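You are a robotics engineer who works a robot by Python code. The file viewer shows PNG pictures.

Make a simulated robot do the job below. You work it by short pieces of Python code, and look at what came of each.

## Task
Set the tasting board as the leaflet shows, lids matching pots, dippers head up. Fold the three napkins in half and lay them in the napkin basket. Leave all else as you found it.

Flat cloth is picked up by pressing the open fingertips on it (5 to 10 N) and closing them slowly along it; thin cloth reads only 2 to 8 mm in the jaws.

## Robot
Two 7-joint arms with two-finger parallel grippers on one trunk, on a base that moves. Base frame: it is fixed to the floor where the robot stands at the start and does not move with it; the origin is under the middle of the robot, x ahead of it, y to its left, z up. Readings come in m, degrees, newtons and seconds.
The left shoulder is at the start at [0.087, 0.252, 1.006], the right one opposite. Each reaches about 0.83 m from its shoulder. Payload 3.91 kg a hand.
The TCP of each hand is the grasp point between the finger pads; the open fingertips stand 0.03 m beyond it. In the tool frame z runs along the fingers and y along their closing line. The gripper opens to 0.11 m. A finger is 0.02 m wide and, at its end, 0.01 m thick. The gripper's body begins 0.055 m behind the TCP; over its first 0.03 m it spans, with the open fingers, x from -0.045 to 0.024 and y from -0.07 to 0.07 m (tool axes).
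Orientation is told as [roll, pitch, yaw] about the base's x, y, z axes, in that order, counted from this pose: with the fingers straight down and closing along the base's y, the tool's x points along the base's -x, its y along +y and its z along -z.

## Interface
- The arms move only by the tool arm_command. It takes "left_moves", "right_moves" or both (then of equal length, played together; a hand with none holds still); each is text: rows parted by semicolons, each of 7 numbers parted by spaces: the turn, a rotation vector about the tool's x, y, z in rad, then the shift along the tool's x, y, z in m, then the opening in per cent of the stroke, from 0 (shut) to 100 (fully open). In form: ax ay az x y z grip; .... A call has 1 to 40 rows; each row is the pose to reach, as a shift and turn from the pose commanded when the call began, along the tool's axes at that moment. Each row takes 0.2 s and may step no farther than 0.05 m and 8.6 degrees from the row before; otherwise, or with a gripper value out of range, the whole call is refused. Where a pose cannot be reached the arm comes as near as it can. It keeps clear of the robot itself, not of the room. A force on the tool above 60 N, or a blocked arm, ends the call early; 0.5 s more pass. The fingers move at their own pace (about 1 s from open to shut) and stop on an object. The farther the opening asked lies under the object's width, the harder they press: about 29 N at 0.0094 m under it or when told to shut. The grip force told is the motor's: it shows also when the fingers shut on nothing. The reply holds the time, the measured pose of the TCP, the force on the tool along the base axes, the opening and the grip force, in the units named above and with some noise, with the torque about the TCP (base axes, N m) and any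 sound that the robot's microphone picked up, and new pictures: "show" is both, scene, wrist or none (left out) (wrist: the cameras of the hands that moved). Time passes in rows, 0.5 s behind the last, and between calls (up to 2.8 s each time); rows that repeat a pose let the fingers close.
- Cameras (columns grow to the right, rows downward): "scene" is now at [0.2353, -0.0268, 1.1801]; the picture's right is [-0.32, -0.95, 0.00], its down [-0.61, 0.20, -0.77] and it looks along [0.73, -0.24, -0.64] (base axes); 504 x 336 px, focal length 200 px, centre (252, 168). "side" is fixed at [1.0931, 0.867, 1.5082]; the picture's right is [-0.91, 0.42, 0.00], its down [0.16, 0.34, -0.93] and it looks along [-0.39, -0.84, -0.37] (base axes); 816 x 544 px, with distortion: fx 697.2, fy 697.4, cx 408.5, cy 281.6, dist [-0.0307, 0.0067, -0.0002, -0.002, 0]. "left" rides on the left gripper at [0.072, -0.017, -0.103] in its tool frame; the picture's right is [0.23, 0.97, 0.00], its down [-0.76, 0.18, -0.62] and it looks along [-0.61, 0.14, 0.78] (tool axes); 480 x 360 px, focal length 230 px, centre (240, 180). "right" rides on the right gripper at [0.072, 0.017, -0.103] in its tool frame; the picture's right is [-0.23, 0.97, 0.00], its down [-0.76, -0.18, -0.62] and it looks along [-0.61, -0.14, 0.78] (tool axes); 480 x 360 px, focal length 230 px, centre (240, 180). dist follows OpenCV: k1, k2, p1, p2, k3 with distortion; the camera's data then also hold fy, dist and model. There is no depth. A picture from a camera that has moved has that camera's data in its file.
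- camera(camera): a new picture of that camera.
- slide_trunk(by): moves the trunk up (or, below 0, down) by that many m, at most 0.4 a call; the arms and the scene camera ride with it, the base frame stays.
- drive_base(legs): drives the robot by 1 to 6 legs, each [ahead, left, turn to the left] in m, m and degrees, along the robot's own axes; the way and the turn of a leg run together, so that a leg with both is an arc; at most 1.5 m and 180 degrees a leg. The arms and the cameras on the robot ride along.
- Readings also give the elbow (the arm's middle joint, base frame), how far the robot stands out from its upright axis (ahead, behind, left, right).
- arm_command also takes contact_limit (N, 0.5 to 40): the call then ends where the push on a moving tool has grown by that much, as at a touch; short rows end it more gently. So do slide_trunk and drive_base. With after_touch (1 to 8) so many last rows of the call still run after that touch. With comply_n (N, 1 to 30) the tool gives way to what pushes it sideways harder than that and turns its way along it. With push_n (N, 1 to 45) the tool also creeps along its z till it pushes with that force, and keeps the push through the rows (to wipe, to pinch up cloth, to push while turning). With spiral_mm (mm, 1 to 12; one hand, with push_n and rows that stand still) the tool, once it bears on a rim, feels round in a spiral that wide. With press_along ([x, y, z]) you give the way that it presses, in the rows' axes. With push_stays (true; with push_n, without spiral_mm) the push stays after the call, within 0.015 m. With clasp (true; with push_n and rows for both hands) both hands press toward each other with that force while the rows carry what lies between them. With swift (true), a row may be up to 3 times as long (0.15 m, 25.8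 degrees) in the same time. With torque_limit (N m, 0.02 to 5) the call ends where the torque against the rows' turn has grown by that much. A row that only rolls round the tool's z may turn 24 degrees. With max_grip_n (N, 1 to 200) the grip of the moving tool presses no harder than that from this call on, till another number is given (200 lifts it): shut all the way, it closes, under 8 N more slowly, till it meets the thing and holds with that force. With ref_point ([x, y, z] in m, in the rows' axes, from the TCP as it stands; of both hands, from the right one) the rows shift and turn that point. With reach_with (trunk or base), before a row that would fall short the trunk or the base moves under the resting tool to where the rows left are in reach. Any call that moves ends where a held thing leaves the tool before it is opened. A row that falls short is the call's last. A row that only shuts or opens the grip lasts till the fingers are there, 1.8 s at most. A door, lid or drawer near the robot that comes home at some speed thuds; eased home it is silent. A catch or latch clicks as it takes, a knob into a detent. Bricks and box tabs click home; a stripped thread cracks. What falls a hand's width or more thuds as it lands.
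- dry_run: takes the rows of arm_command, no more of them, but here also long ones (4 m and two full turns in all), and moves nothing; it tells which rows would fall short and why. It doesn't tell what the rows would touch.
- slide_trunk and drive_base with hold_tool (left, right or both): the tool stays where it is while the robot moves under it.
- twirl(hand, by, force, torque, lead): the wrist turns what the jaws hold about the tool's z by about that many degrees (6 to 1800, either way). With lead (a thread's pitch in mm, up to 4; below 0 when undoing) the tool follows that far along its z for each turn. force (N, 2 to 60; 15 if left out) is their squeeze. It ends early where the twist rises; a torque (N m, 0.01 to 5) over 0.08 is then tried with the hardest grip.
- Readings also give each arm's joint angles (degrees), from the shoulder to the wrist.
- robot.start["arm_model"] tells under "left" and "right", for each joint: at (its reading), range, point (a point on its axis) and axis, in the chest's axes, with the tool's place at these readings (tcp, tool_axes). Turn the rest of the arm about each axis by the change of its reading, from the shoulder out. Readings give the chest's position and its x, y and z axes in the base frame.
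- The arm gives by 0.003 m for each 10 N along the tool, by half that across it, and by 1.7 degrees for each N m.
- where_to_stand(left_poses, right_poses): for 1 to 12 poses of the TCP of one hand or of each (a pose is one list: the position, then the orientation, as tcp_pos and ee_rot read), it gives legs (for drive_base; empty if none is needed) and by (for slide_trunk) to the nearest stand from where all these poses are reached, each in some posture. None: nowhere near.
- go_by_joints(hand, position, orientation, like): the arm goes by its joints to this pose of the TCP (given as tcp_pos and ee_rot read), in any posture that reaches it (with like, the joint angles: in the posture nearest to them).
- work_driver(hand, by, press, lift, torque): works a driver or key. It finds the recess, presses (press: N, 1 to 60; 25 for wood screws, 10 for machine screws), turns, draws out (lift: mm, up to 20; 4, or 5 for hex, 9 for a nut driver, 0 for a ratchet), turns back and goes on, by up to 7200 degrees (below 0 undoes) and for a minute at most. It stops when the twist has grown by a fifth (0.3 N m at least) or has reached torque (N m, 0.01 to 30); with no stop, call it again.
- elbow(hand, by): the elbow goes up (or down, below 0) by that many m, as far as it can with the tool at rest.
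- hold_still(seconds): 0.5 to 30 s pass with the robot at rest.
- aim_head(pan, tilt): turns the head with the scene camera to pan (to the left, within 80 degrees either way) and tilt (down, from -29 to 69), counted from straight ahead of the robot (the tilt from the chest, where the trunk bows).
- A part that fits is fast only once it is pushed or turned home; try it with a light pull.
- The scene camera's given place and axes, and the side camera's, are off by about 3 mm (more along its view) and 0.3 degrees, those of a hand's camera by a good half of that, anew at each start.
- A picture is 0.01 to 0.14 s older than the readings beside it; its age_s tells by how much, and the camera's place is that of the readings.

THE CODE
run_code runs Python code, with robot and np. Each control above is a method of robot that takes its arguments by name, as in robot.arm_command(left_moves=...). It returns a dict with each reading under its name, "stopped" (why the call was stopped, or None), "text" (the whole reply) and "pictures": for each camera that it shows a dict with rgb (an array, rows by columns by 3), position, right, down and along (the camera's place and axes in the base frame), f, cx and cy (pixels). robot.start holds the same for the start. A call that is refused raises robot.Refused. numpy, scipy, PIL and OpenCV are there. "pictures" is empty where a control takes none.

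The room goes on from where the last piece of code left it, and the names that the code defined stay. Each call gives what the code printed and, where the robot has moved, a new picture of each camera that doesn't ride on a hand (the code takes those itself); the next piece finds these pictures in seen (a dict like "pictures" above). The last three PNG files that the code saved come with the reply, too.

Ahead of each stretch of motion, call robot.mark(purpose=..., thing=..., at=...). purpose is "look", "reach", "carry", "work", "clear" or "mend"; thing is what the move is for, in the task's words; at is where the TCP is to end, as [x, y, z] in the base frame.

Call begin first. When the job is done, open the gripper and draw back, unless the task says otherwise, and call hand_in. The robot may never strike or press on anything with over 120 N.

Request:
begin()

```text
The code runs in /workdir/runs/start0.
time: 0.0
left_tcp_pos: [0.4559, 0.1341, 0.9833]
left_ee_rot: [0.0, 0.0, -0.2]
left_force: [0.0, 0.0, 0.0]
left_ft_torque: [0.0, 0.0, 0.0]
left_gripper_width: 0.11
left_grip_force: 0.0
left_joint angles: [150.6, 35.3, -90.9, 108.6, -66.1, 96.2, -105.7]
left_elbow: [0.3481, 0.4201, 1.128]
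right_tcp_pos: [0.3134, -0.1932, 1.0536]
right_ee_rot: [-0.1, 0.3, -0.4]
right_force: [0.0, 0.0, 0.0]
right_ft_torque: [0.0, 0.0, 0.0]
right_gripper_width: 0.11
right_grip_force: 0.0
right_joint angles: [141.3, 43.3, -55.1, 128.2, -48.6, 115.5, -81.1]
right_elbow: [0.3311, -0.4621, 1.0931]
trunk travel left (down, up): [-0.265, 0.249]
robot x, y, heading: [-0.0004, 0.0036, -0.2]
stands out: [0.5, 0.32, 0.48, 0.54]
chest position: [0.0702, -0.0, 1.0174]
chest axes: [[0.8149, 0.0, -0.5795], [0.0, 1.0, 0.0], [0.5795, 0.0, 0.8149]]
head pan, tilt: [-18.4, 40.1]
at 0 s; pictures: scene, side
```

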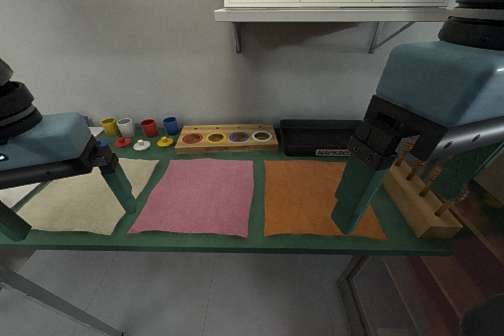

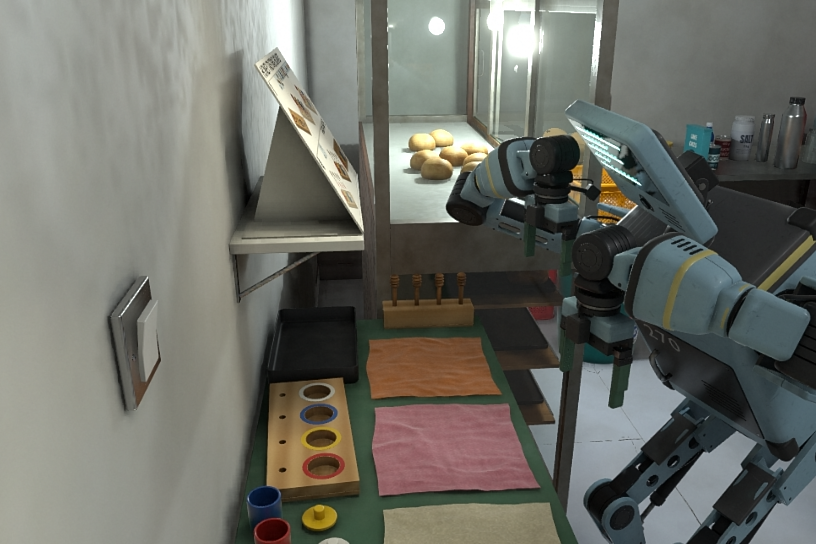

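```python
from PIL import Image
import json
print(robot.start.keys())
print(robot.start['text'])
print(robot.start['arm_model'])
for c in ['scene','side','left','right']:
    r=robot.camera(camera=c)
    p=r['pictures'][c]
    print(c,{k:(v if k!='rgb' else v.shape) for k,v in p.items()})
    Image.fromarray(p['rgb']).save(f'{c}0.png')
    globals()['P_'+c]=p
Image.fromarray(P_side['rgb']).resize((1632,1088),Image.LANCZOS).save('side0_big.png')
print([m for m in dir(robot) if not m.startswith('_')])
```

```text
dict_keys(['stopped', 'text', 'time', 'left_tcp_pos', 'left_ee_rot', 'left_force', 'left_ft_torque', 'left_gripper_width', 'left_grip_force', 'left_joint angles', 'left_elbow', 'right_tcp_pos', 'right_ee_rot', 'right_force', 'right_ft_torque', 'right_gripper_width', 'right_grip_force', 'right_joint angles', 'right_elbow', 'trunk travel left (down, up)', 'robot x, y, heading', 'stands out', 'chest position', 'chest axes', 'head pan, tilt', 'pictures', 'arm_model'])
time: 0.0
left_tcp_pos: [0.4559, 0.1341, 0.9833]
left_ee_rot: [0.0, 0.0, -0.2]
left_force: [0.0, 0.0, 0.0]
left_ft_torque: [0.0, 0.0, 0.0]
left_gripper_width: 0.11
left_grip_force: 0.0
left_joint angles: [150.6, 35.3, -90.9, 108.6, -66.1, 96.2, -105.7]
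left_elbow: [0.3481, 0.4201, 1.128]
right_tcp_pos: [0.3134, -0.1932, 1.0536]
right_ee_rot: [-0.1, 0.3, -0.4]
right_force: [0.0, 0.0, 0.0]
right_ft_torque: [0.0, 0.0, 0.0]
right_gripper_width: 0.11
right_grip_force: 0.0
right_joint angles: [141.3, 43.3, -55.1, 128.2, -48.6, 115.5, -81.1]
right_elbow: [0.3311, -0.4621, 1.0931]
trunk travel left (down, up): [-0.265, 0.249]
robot x, y, heading: [-0.0004, 0.0036, -0.2]
stands out: [0.5, 0.32, 0.48, 0.54]
chest position: [0.0702, -0.0, 1.0174]
chest axes: [[0.8149, 0.0, -0.5795], [0.0, 1.0, 0.0], [0.5795, 0.0, 0.8149]]
head pan, tilt: [-18.4, 40.1]
{'left': {'at': [150.56, 35.28, -90.93, 108.62, -66.09, 96.2, -105.74], 'range': [[-66.0, 170.0], [-23.0, 147.0], [-147.0, 147.0], [2.0, 144.0], [-164.0, 164.0], [-115.0, 115.0], [-172.0, 172.0]], 'point': [[0.02, 0.182, 0.0], [0.02, 0.252, 0.0], [0.0601, 0.3097, 0.071], [0.1625, 0.4197, 0.2514], [0.1919, 0.3342, 0.3002], [0.2242, 0.1341, 0.3507], [0.256, 0.1341, 0.3059]], 'axis': [[0.0, -1.0, 0.0], [-0.8708, 0.0, 0.4916], [-0.4013, -0.5776, -0.7109], [0.8661, 0.0133, -0.4997], [-0.1543, 0.9579, -0.242], [0.7857, 0.2675, 0.5578], [-0.5789, 0.0, 0.8154]], 'slides': [False, False, False, False, False, False, False], 'tcp': [0.3342, 0.1341, 0.1958], 'tool_axes': [[-0.8154, 0.0039, -0.5789], [0.0032, 1.0, 0.0023], [0.5789, 0.0, -0.8154]]}, 'right': {'at': [141.31, 43.25, -55.07, 128.18, -48.61, 115.5, -81.05], 'range': [[-66.0, 170.0], [-23.0, 147.0], [-147.0, 147.0], [2.0, 144.0], [-164.0, 164.0], [-115.0, 115.0], [-172.0, 172.0]], 'point': [[0.02, -0.182, 0.0], [0.02, -0.252, 0.0], [0.0655, -0.3204, 0.0568], [0.1687, -0.4621, 0.2131], [0.1426, -0.3794, 0.2683], [0.068, -0.1929, 0.3256], [0.0997, -0.1929, 0.2806]], 'axis': [[0.0, -1.0, 0.0], [0.7805, 0.0, -0.6251], [0.4553, -0.6852, 0.5685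], [-0.8852, -0.417, 0.2063], [-0.3567, 0.8929, 0.2746], [-0.8094, -0.1486, -0.5682], [0.5747, -0.0009, -0.8184]], 'slides': [False, False, False, False, False, False, False], 'tcp': [0.1772, -0.1931, 0.1701], 'tool_axes': [[-0.8184, 0.0071, -0.5747], [0.0063, 1.0, 0.0033], [0.5747, -0.0009, -0.8184]]}}
scene {'position': array([ 0.2353, -0.0268,  1.1801]), 'right': array([-0.3157, -0.9489,  0.    ]), 'down': array([-0.6107,  0.2032, -0.7653]), 'along': array([ 0.7262, -0.2416, -0.6436]), 'f': 200.1, 'cx': 252.0, 'cy': 168.0, 'age_s': 0.019, 'rgb': (336, 504, 3)}
side {'position': array([1.0931, 0.867 , 1.5082]), 'right': array([-0.9083,  0.4182,  0.    ]), 'down': array([ 0.1558,  0.3384, -0.928 ]), 'along': array([-0.3881, -0.843 , -0.3725]), 'f': 697.2, 'cx': 408.5, 'cy': 281.6, 'fy': 697.4, 'dist': array([-0.0307,  0.0067, -0.0002, -0.002 ,  0.    ]), 'model': 'radial', 'age_s': 0.04, 'rgb': (544, 816, 3)}
left {'position': array([0.383 , 0.1174, 1.0869]), 'right': array([-2.236e-01,  9.747e-01,  7.000e-04]), 'down': array([0.7636, 0.1746, 0.6217]), 'along': array([ 0.6058,  0.1395, -0.7832]), 'f': 230.0, 'cx': 240.0, 'cy': 180.0, 'age_s': 0.023, 'rgb': (360, 480, 3)}
right {'position': array([ 0.2424, -0.1746,  1.1576]), 'right': array([ 0.234 ,  0.9722, -0.0023]), 'down': array([ 0.7648, -0.1826,  0.6179]), 'along': array([ 0.6003, -0.1463, -0.7862]), 'f': 230.0, 'cx': 240.0, 'cy': 180.0, 'age_s': 0.023, 'rgb': (360, 480, 3)}
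['Refused', 'start']
at 0 s; pictures: left0.png, right0.png, side0_big.png
```

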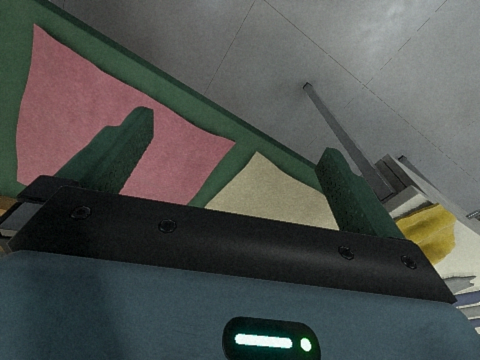

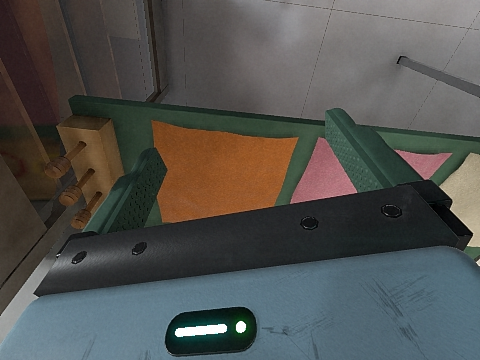

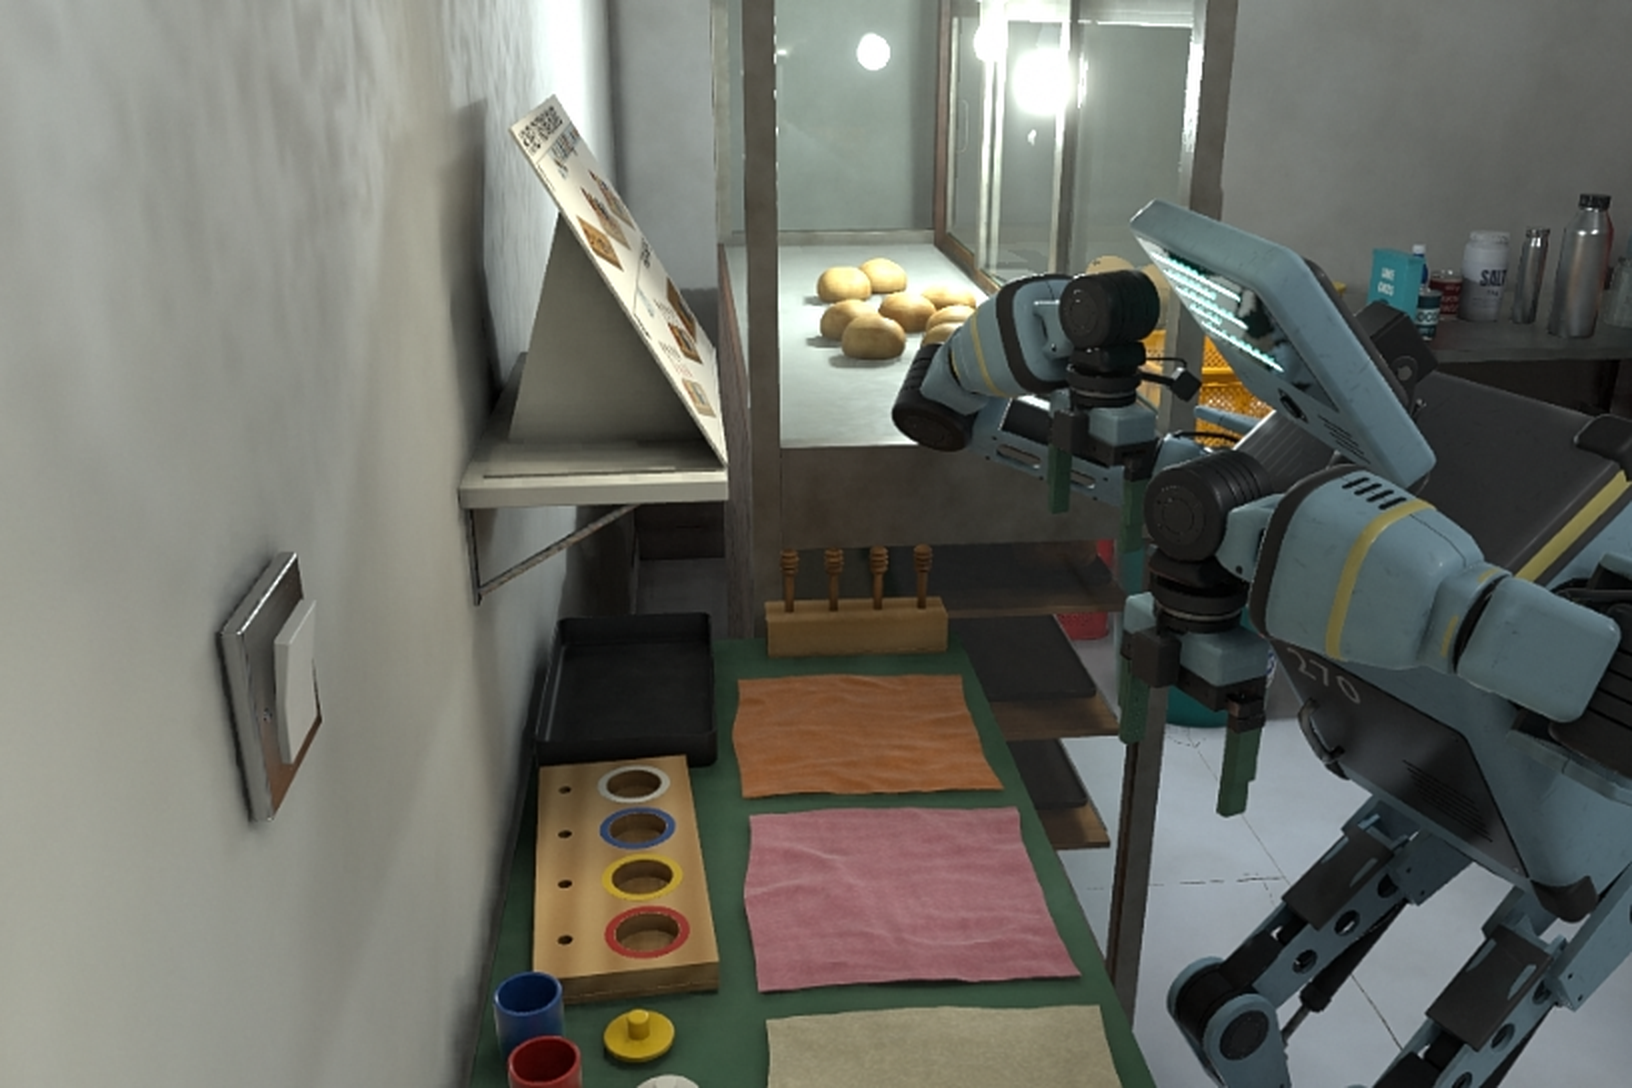

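```python
robot.mark(purpose="look",thing="leaflet",at=[0.4559,0.1341,0.9833])
r=robot.aim_head(pan=-28,tilt=0)
print(r['text'])
p=r['pictures']['scene']; P_leaf=p
print({k:(v if k!='rgb' else v.shape) for k,v in p.items()})
Image.fromarray(p['rgb']).resize((1512,1008),Image.LANCZOS).save('leaf.png')
```

```text
time: 1.5
left_tcp_pos: [0.4559, 0.1341, 0.9833]
left_ee_rot: [0.0, 0.0, -0.2]
left_force: [0.0, 0.0, -0.1]
left_ft_torque: [0.0, 0.0, -0.01]
left_gripper_width: 0.11
left_grip_force: 0.1
left_joint angles: [150.6, 35.3, -90.9, 108.6, -66.1, 96.2, -105.7]
left_elbow: [0.3481, 0.4201, 1.128]
right_tcp_pos: [0.3134, -0.1932, 1.0536]
right_ee_rot: [-0.1, 0.3, -0.4]
right_force: [0.0, 0.1, 0.0]
right_ft_torque: [-0.01, 0.0, 0.0]
right_gripper_width: 0.11
right_grip_force: 0.0
right_joint angles: [141.3, 43.3, -55.1, 128.2, -48.6, 115.5, -81.1]
right_elbow: [0.3311, -0.4621, 1.0931]
trunk travel left (down, up): [-0.265, 0.249]
robot x, y, heading: [-0.0004, 0.0036, -0.2]
stands out: [0.5, 0.32, 0.48, 0.54]
chest position: [0.0702, -0.0, 1.0174]
chest axes: [[0.8149, 0.0, -0.5795], [0.0, 1.0, 0.0], [0.5795, 0.0, 0.8149]]
head pan, tilt: [-27.9, 0.1]
{'position': array([ 0.2343, -0.0421,  1.2438]), 'right': array([-0.4679, -0.8838,  0.    ]), 'down': array([-9.e-04,  5.e-04, -1.e+00]), 'along': array([ 0.8838, -0.4679, -0.001 ]), 'f': 200.1, 'cx': 252.0, 'cy': 168.0, 'age_s': 0.027, 'rgb': (336, 504, 3)}
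at 1 s; pictures: scene, side, leaf.png
```

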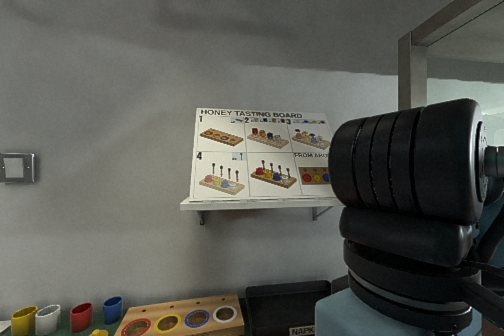

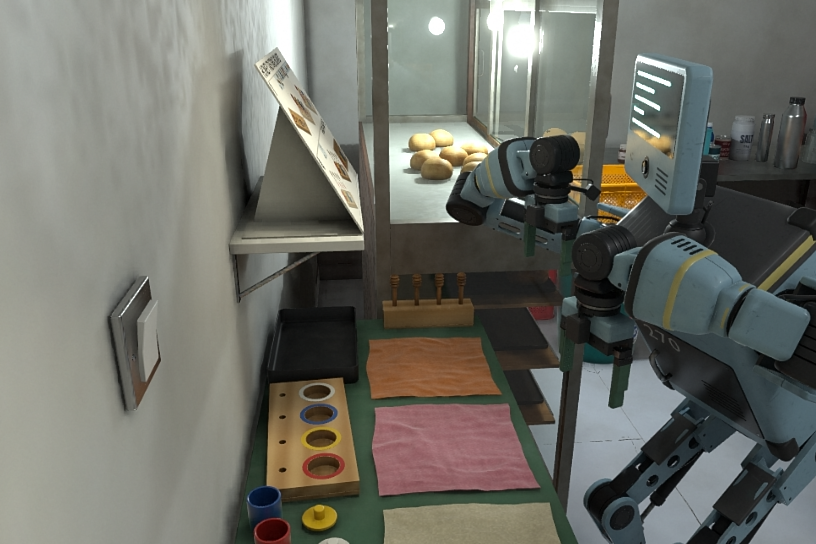

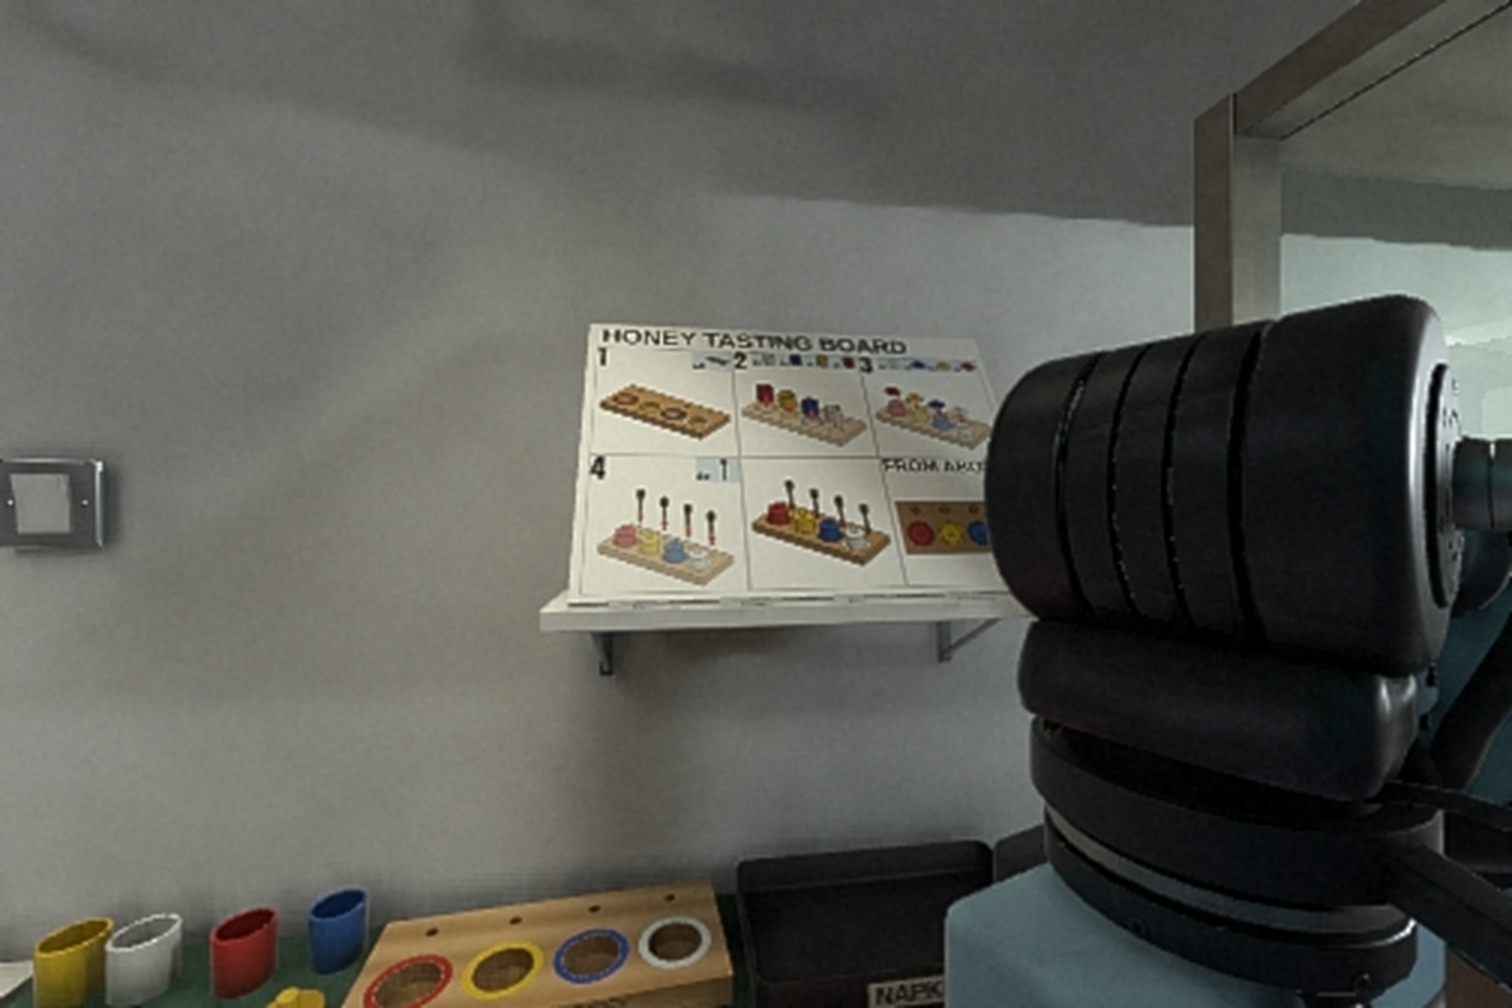

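```python
import cv2
def snap(c,n=6):
    acc=None
    for i in range(n):
        p=robot.camera(camera=c)['pictures'][c]
        acc=p['rgb'].astype(np.float64) if acc is None else acc+p['rgb']
    p=dict(p); p['rgb']=np.clip(acc/n+0.5,0,255).astype(np.uint8)
    return p
def crop(p,box,s,name,grid=0,gain=1.0):
    im=p['rgb'] if isinstance(p,dict) else p
    x0,y0,x1,y1=box
    a=im[y0:y1,x0:x1].astype(np.float32)*gain
    a=np.clip(cv2.resize(a,None,fx=s,fy=s,interpolation=cv2.INTER_CUBIC),0,255).astype(np.uint8).copy()
    if grid:
        for x in range((x0//grid+1)*grid,x1,grid):
            X=int((x-x0+0.5)*s); cv2.line(a,(X,0),(X,8),(255,255,0),1); cv2.putText(a,str(x),(X-12,20),0,0.4,(255,255,0),1)
        for y in range((y0//grid+1)*grid,y1,grid):
            Y=int((y-y0+0.5)*s); cv2.line(a,(0,Y),(8,Y),(255,255,0),1); cv2.putText(a,str(y),(10,Y+4),0,0.4,(255,255,0),1)
    Image.fromarray(a).save(name)
P_leaf=snap('scene',10)
crop(P_leaf,(180,100,340,210),9,'leaf.png',gain=1.2)
P_side=snap('side',8)
crop(P_side,(230,260,580,544),4,'side.png',grid=20,gain=1.3)
```

```text
at 1 s; pictures: leaf.png, side.png
```

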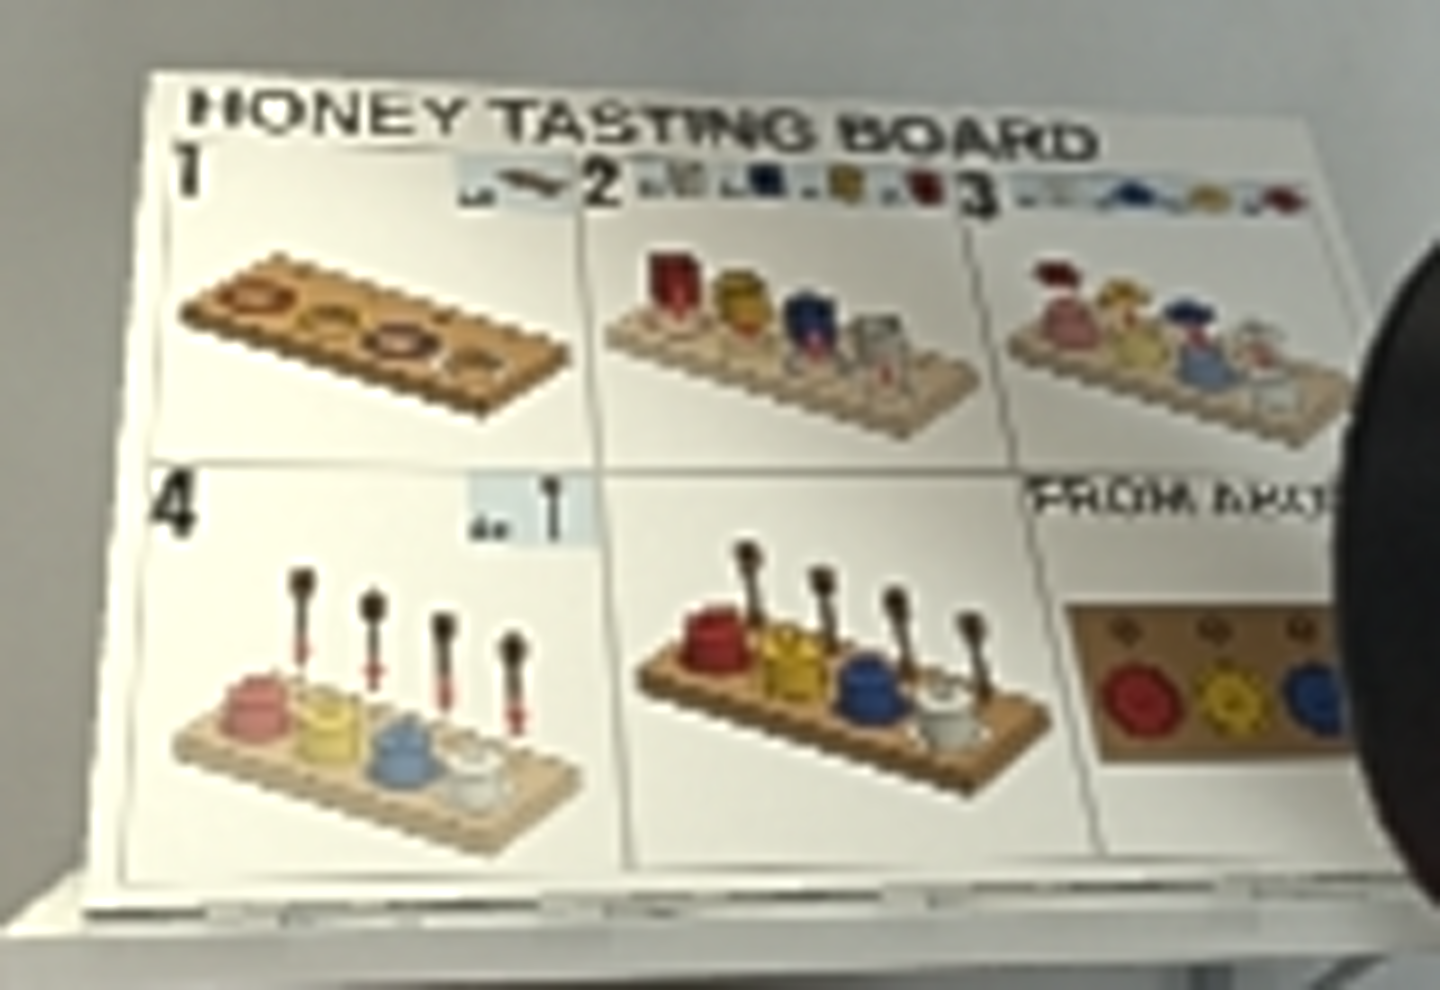

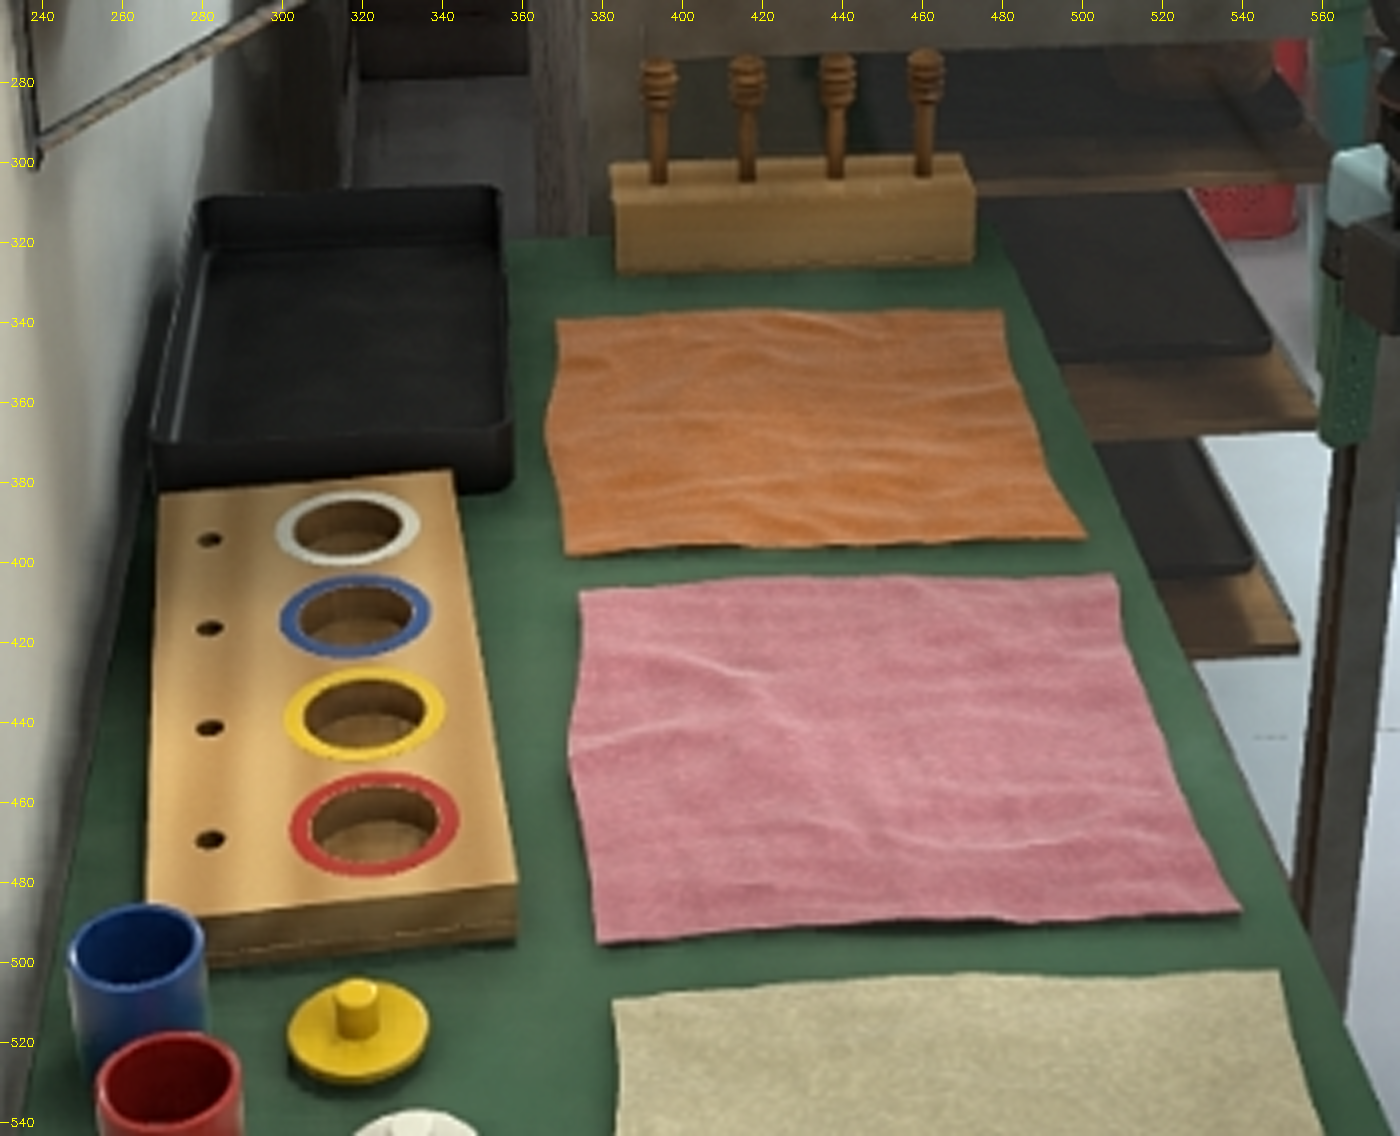

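```python
P_s0=P_scene
robot.mark(purpose="look",thing="pots and lids",at=[0.4559,0.1341,0.9833])
r=robot.aim_head(pan=0,tilt=35)
P_s1=snap('scene',8)
print({k:(v if k!='rgb' else v.shape) for k,v in P_s1.items()})
crop(P_s1,(0,0,504,336),3,'s1.png',grid=20,gain=1.3)
crop(P_s0,(0,0,504,336),3,'s0.png',grid=20,gain=1.3)
def ray(p,u,v):
    fx=p['f']; fy=p.get('fy',fx)
    if 'dist' in p:
        K=np.array([[fx,0,p['cx']],[0,fy,p['cy']],[0,0,1.]])
        x,y=cv2.undistortPoints(np.array([[[u,v]]],float),K,np.array(p['dist'],float))[0,0]
    else:
        x=(u-p['cx'])/fx; y=(v-p['cy'])/fy
    d=x*np.array(p['right'])+y*np.array(p['down'])+np.array(p['along'])
    return np.array(p['position'],float),d/np.linalg.norm(d)
def proj(p,X):
    X=np.asarray(X,float); D=X-np.array(p['position'])
    x=D@np.array(p['right']); y=D@np.array(p['down']); z=D@np.array(p['along'])
    x=x/z;y=y/z
    if 'dist' in p:
        k1,k2,p1,p2,k3=p['dist']; r2=x*x+y*y; k=1+k1*r2+k2*r2*r2+k3*r2**3
        x,y=x*k+2*p1*x*y+p2*(r2+2*x*x), y*k+p1*(r2+2*y*y)+2*p2*x*y
    return np.stack([p['f']*x+p['cx'],p.get('fy',p['f'])*y+p['cy']],-1)
def onz(p,u,v,z):
    o,d=ray(p,u,v); return o+d*(z-o[2])/d[2]
def tri(obs):
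    A=np.zeros((3,3));b=np.zeros(3);R=[]
    for p,u,v in obs:
        o,d=ray(p,u,v);M=np.eye(3)-np.outer(d,d);A+=M;b+=M@o;R.append((o,M))
    X=np.linalg.solve(A,b)
    return X,[round(float(np.linalg.norm(M@(X-o))),4) for o,M in R]
np.set_printoptions(precision=4,suppress=True,linewidth=160)
```

```text
{'position': array([ 0.2443, -0.0041,  1.1928]), 'right': array([-0.0452, -0.999 ,  0.    ]), 'down': array([-0.5254,  0.0238, -0.8505]), 'along': array([ 0.8496, -0.0384, -0.526 ]), 'f': 200.1, 'cx': 252.0, 'cy': 168.0, 'age_s': 0.034, 'rgb': (336, 504, 3)}
at 3 s; pictures: scene, side, s1.png, s0.png
```

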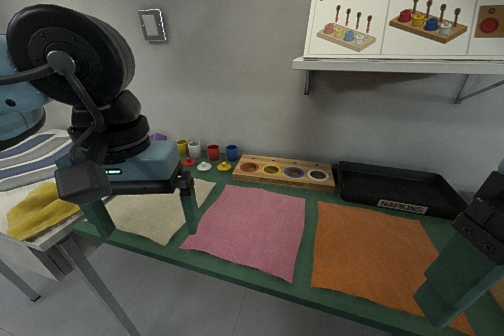

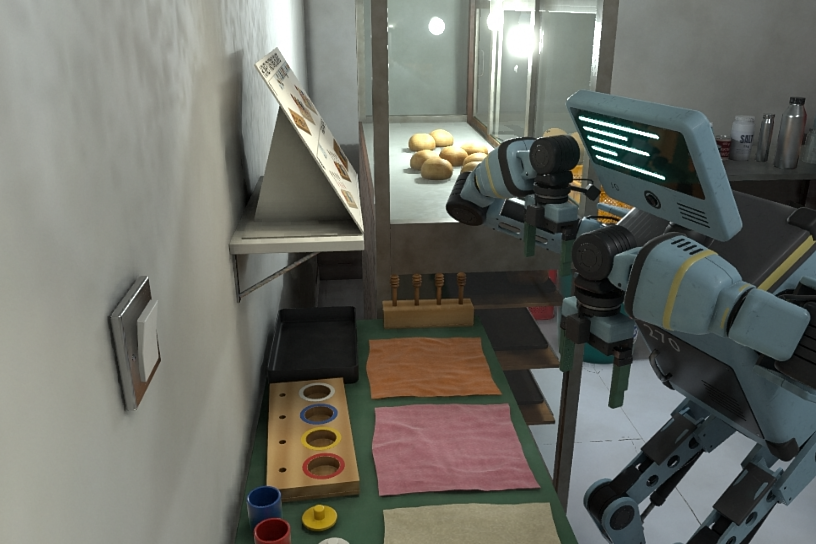

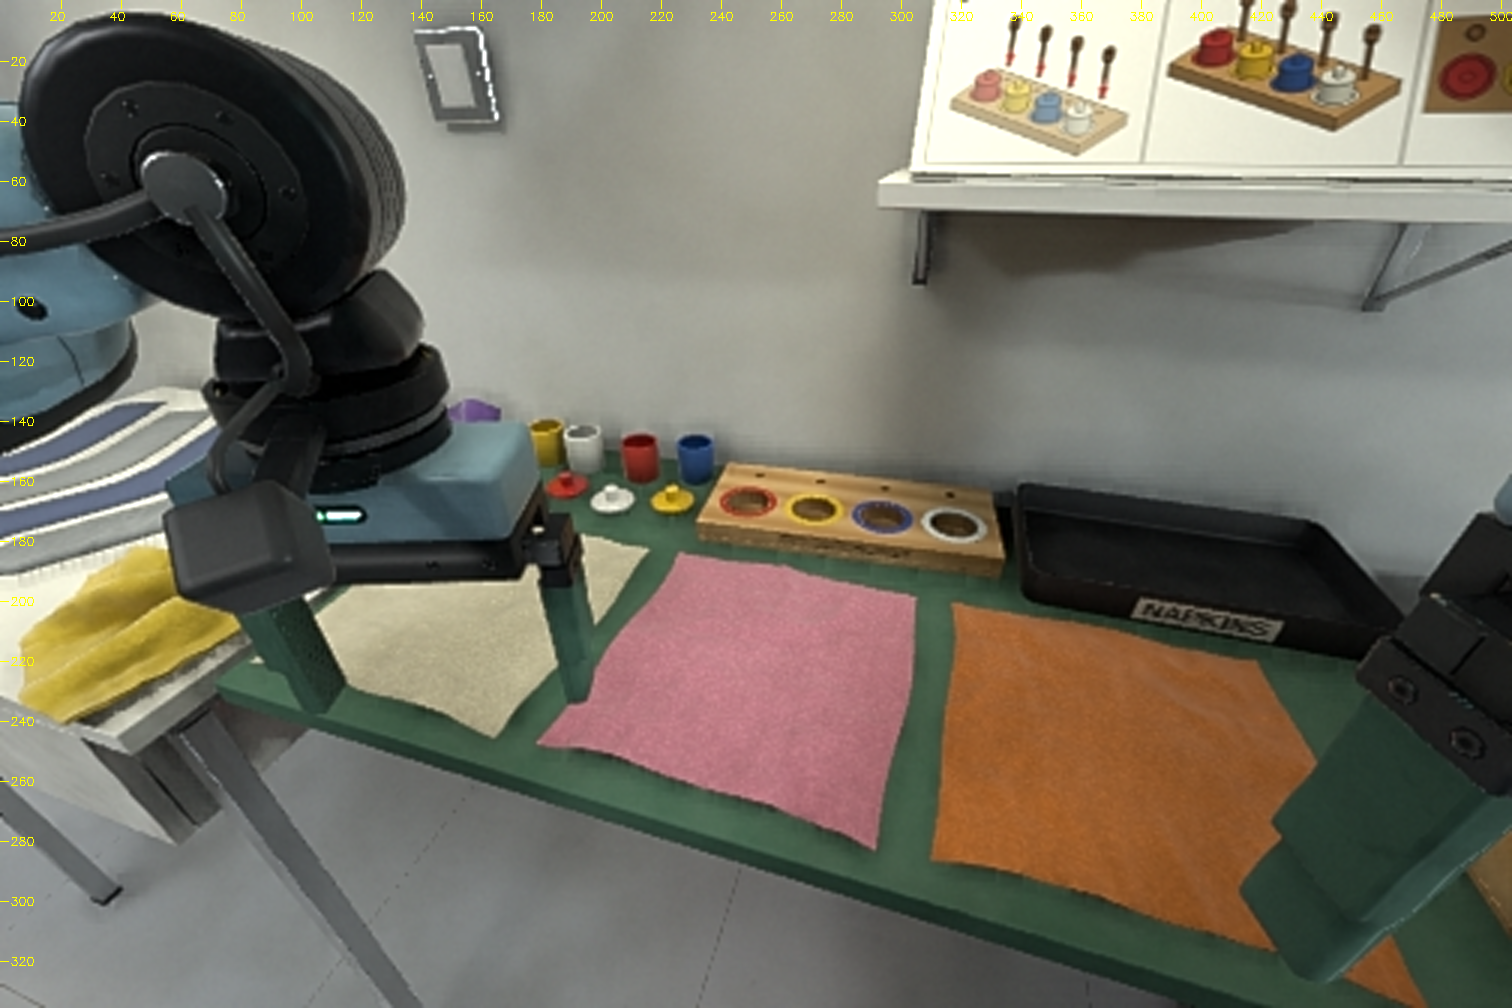

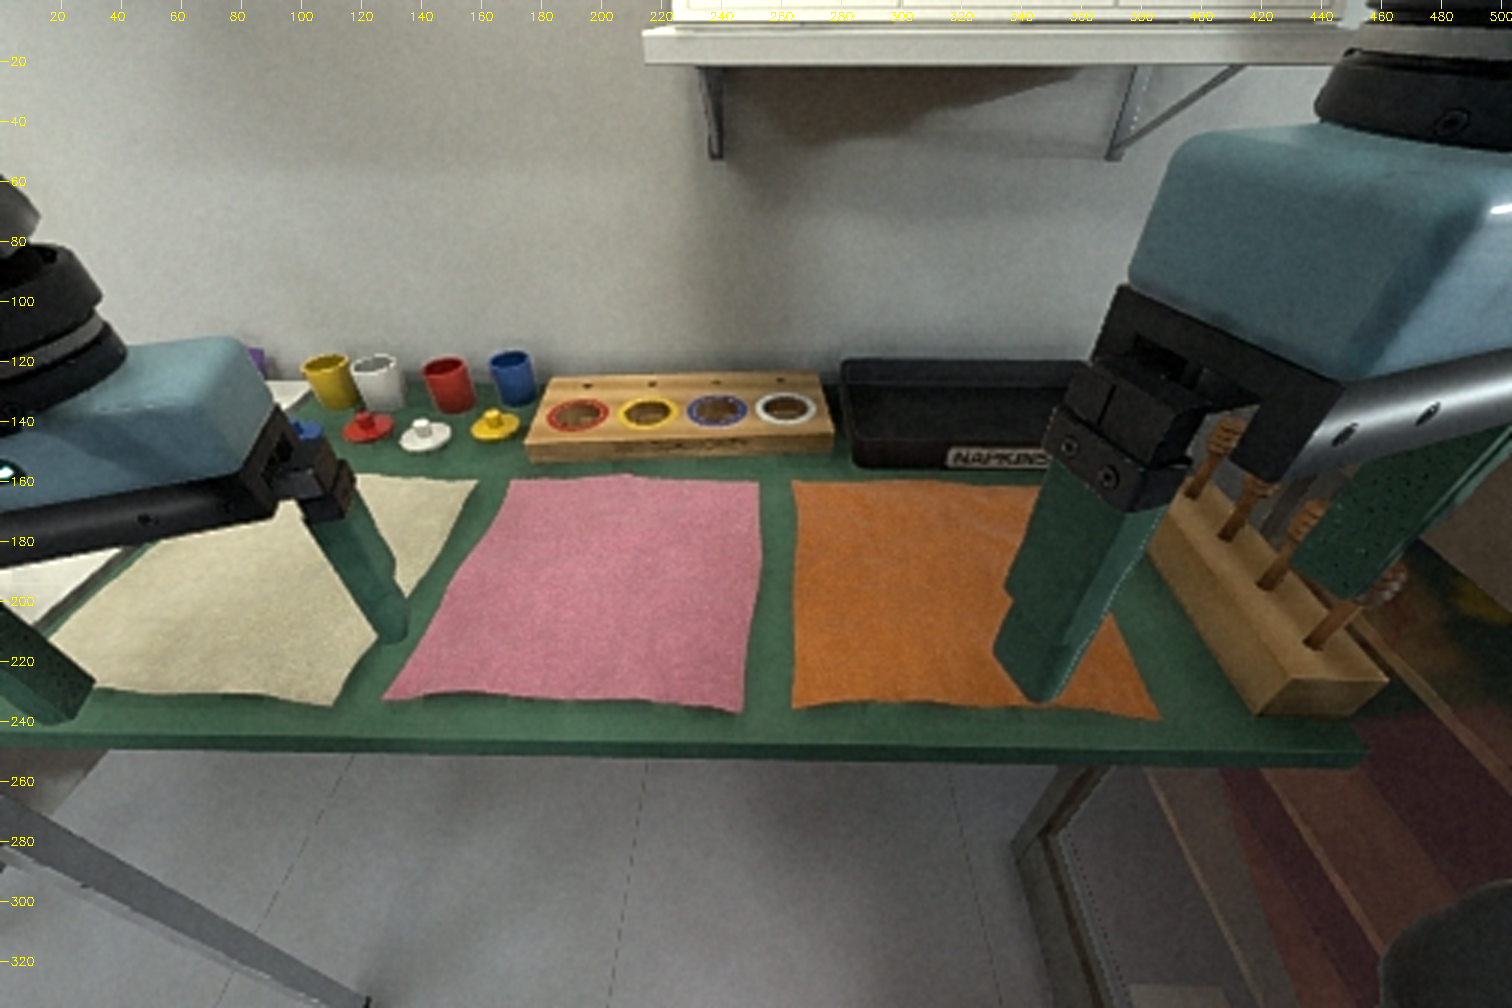

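```python
def T(s0=None,s1=None,sd=None):
    o=[]
    if s0:o.append((P_s0,s0[0]/3,s0[1]/3))
    if s1:o.append((P_s1,s1[0]/3,s1[1]/3))
    if sd:o.append((P_side,230+sd[0]/4,260+sd[1]/4))
    return tri(o)
print('pink FL',T((511,480),(680,553),(599,944)))
print('pink FR',T((758,483),(916,597),(580,592)))
print('pink NR',T((743,712),(877,850),(1115,575)))
print('pink NL',T((384,699),(538,743),(1243,911)))
print('or FL',T((793,481),(953,603),(567,555)))
print('or NL',T((792,708),(932,859),(1087,538)))
print('or NR',T((1162,719),None,(1003,311)))
print('or FR',T(None,(1257,661),(557,320)))
print('be FR',T((478,480),(649,549),(613,1000)))
print('be NR',T((332,706),(497,738),(1279,970)))
for a,b,c in zip([(587,385),(652,384),(717,381),(781,380)],[(760,475),(821,481),(885,488),(950,495)],[(210,839),(209,728),(209,628),(209,540)]):
    print('hole',T(a,b,c))
for a,b,c in zip([(577,414),(648,412),(717,410),(785,408)],[(748,502),(815,509),(882,517),(954,525)],[(375,824),(364,714),(356,616),(348,528)]):
    print('ring',T(a,b,c))
print('board NL top',T((526,444),(697,524),(517,882)))
print('board NR top',T((833,433),(1005,559),(451,470)))
print('board FR top',T((817,373),(992,491),(160,493)))
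print('yellow lid knob',T((494,412),(672,487),(357,990)))
print('blue pot',T((511,358),(695,442),(137,948)))
print('red pot',T((446,365),(640,441),(170,1081)))
print('dipper top', T((1230,425),None,(658,62)))
print('rack', T((1385,680),None,(962,155)), T((1293,679),None,(975,190)),T((1260,714),None,(975,262)))
```

```text
pink FL (array([0.7708, 0.0567, 0.8055]), [0.0011, 0.0026, 0.003])
pink FR (array([ 0.6836, -0.1775,  0.8081]), [0.0014, 0.0027, 0.0041])
pink NR (array([ 0.4481, -0.0879,  0.8054]), [0.0021, 0.0024, 0.0042])
pink NL (array([0.5368, 0.1465, 0.8064]), [0.0015, 0.0017, 0.0031])
or FL (array([ 0.676 , -0.212 ,  0.8068]), [0.0022, 0.0018, 0.0039])
or NL (array([ 0.4415, -0.1217,  0.8048]), [0.0012, 0.0021, 0.003])
or NR (array([ 0.3533, -0.3538,  0.8049]), [0.0036, 0.0036])
or FR (array([ 0.5879, -0.4444,  0.8077]), [0.0036, 0.0036])
be FR (array([0.779 , 0.0895, 0.8066]), [0.0019, 0.0013, 0.0031])
be NR (array([0.5435, 0.1799, 0.805 ]), [0.0011, 0.0025, 0.0032])
hole (array([ 0.8963, -0.0369,  0.8306]), [0.002, 0.0018, 0.0033])
hole (array([ 0.8766, -0.1103,  0.8304]), [0.0012, 0.0023, 0.0033])
hole (array([ 0.8565, -0.1844,  0.8309]), [0.0022, 0.0019, 0.0037])
hole (array([ 0.8364, -0.2574,  0.8306]), [0.0018, 0.0017, 0.0036])
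ring (array([ 0.8344, -0.0196,  0.8301]), [0.0022, 0.002, 0.0032])
ring (array([ 0.8147, -0.0944,  0.83  ]), [0.0019, 0.0025, 0.0037])
ring (array([ 0.7943, -0.167 ,  0.8303]), [0.0019, 0.0018, 0.0035])
ring (array([ 0.7743, -0.2404,  0.8307]), [0.0017, 0.0024, 0.0035])
board NL top (array([0.7955, 0.0366, 0.828 ]), [0.0021, 0.0009, 0.0022])
board NR top (array([ 0.7119, -0.2712,  0.8306]), [0.0014, 0.0025, 0.0031])
board FR top (array([ 0.8456, -0.31  ,  0.8287]), [0.0011, 0.0029, 0.0021])
yellow lid knob (array([0.8714, 0.0692, 0.8292]), [0.0023, 0.002, 0.004])
blue pot (array([0.944 , 0.0433, 0.8543]), [0.0033, 0.0012, 0.0044])
red pot (array([0.9507, 0.1149, 0.8539]), [0.0028, 0.0016, 0.0044])
dipper top (array([ 0.4972, -0.5049,  0.924 ]), [0.0009, 0.0009])
rack (array([ 0.3161, -0.4687,  0.8498]), [0.0035, 0.0035]) (array([ 0.3357, -0.4173,  0.8496]), [0.0019, 0.0019]) (array([ 0.3348, -0.4188,  0.8048]), [0.0046, 0.0046])
at 3 s; pictures: none, as the robot has not moved
```

```python
A0=np.radians(-20.5)
U=np.array([np.cos(A0),np.sin(A0),0]);V=np.array([-np.sin(A0),np.cos(A0),0]);Z=np.array([0,0,1.])
def W(u,v,z): return u*U+v*V+z*Z
def TF(X): X=np.asarray(X); return np.array([X@U,X@V,X[2]])
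def ortho(p,z,ur=(0.35,1.0),vr=(-0.45,0.75),res=0.001,name=None,gain=1.3,grid=0.05):
    us=np.arange(ur[1],ur[0],-res)-res/2; vs=np.arange(vr[1],vr[0],-res)-res/2
    vv,uu=np.meshgrid(vs,us)
    X=uu[...,None]*U+vv[...,None]*V+z*Z
    q=(proj(p,X)-0.5).astype(np.float32)
    a=cv2.remap(p['rgb'],q[...,0],q[...,1],cv2.INTER_CUBIC)
    a=np.clip(a.astype(float)*gain,0,255).astype(np.uint8).copy()
    if grid:
        for u in np.arange(np.ceil(ur[0]/grid)*grid,ur[1],grid):
            Y=int(round((ur[1]-u)/res)); cv2.putText(a,'%.2f'%u,(2,Y+4),0,0.4,(0,255,255),1)
            for v in np.arange(np.ceil(vr[0]/grid)*grid,vr[1],grid):
                Xp=int(round((vr[1]-v)/res)); cv2.drawMarker(a,(Xp,Y),(0,255,255),cv2.MARKER_CROSS,5,1)
        for v in np.arange(np.ceil(vr[0]/grid)*grid,vr[1],grid):
            Xp=int(round((vr[1]-v)/res)); cv2.putText(a,'%.2f'%v,(Xp-15,12),0,0.4,(0,255,255),1)
    if name: Image.fromarray(a).save(name)
    return a
ortho(P_s0,0.805,name='o0.png');ortho(P_side,0.805,name='o1.png')
# shelf
Pl=P_leaf
print('shelf FL top',[TF(x) if i==0 else x for i,x in enumerate(tri([(P_s0,644/3,31/3),(P_s1,878/3,180/3),(P_side,727/2,479/2)]))])
print('shelf FL bot',[TF(x) if i==0 else x for i,x in enumerate(tri([(P_s0,646/3,63/3),(P_s1,880/3,207/3),(P_side,727/2,500/2)]))])
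print('bracket bottom',[TF(x) if i==0 else x for i,x in enumerate(tri([(P_s0,716/3,158/3),(P_s1,919/3,284/3),(P_side,478/2,603/2)]))])
print('switch',[TF(x) if i==0 else x for i,x in enumerate(tri([(P_s1,452/3,74/3),(P_side,295/2,680/2)]))])
for nm,o in [('basket FL',[(P_s0,841/3,361/3),(P_s1,1018/3,485/3),(P_side,230+152/4,260+440/4)]),('basket FR',[(P_s1,1318/3,521/3),(P_side,230+203/4,260+198/4)]),('basket NL',[(P_s0,850/3,428/3),(P_s1,1028/3,572/3),(P_side,230+512/4,260+422/4)])]:
    X,e=tri(o);print(nm,TF(X),e)
```

```text
shelf FL top [array([0.7144, 0.1476, 1.1632]), [0.0017, 0.0012, 0.0028]]
shelf FL bot [array([0.7149, 0.1465, 1.146 ]), [0.0022, 0.0024, 0.0034]]
bracket bottom [array([0.9218, 0.1233, 1.0539]), [0.0025, 0.0018, 0.0038]]
switch [array([0.9016, 0.6531, 1.246 ]), [0.0023, 0.0023]]
basket FL [ 0.9061 -0.0222  0.8412] [0.001, 0.0008, 0.0009]
basket FR [ 0.9098 -0.3151  0.8433] [0.0042, 0.0042]
basket NL [ 0.7314 -0.0194  0.8488] [0.0082, 0.006, 0.0038]
at 3 s; pictures: o0.png, o1.png
```

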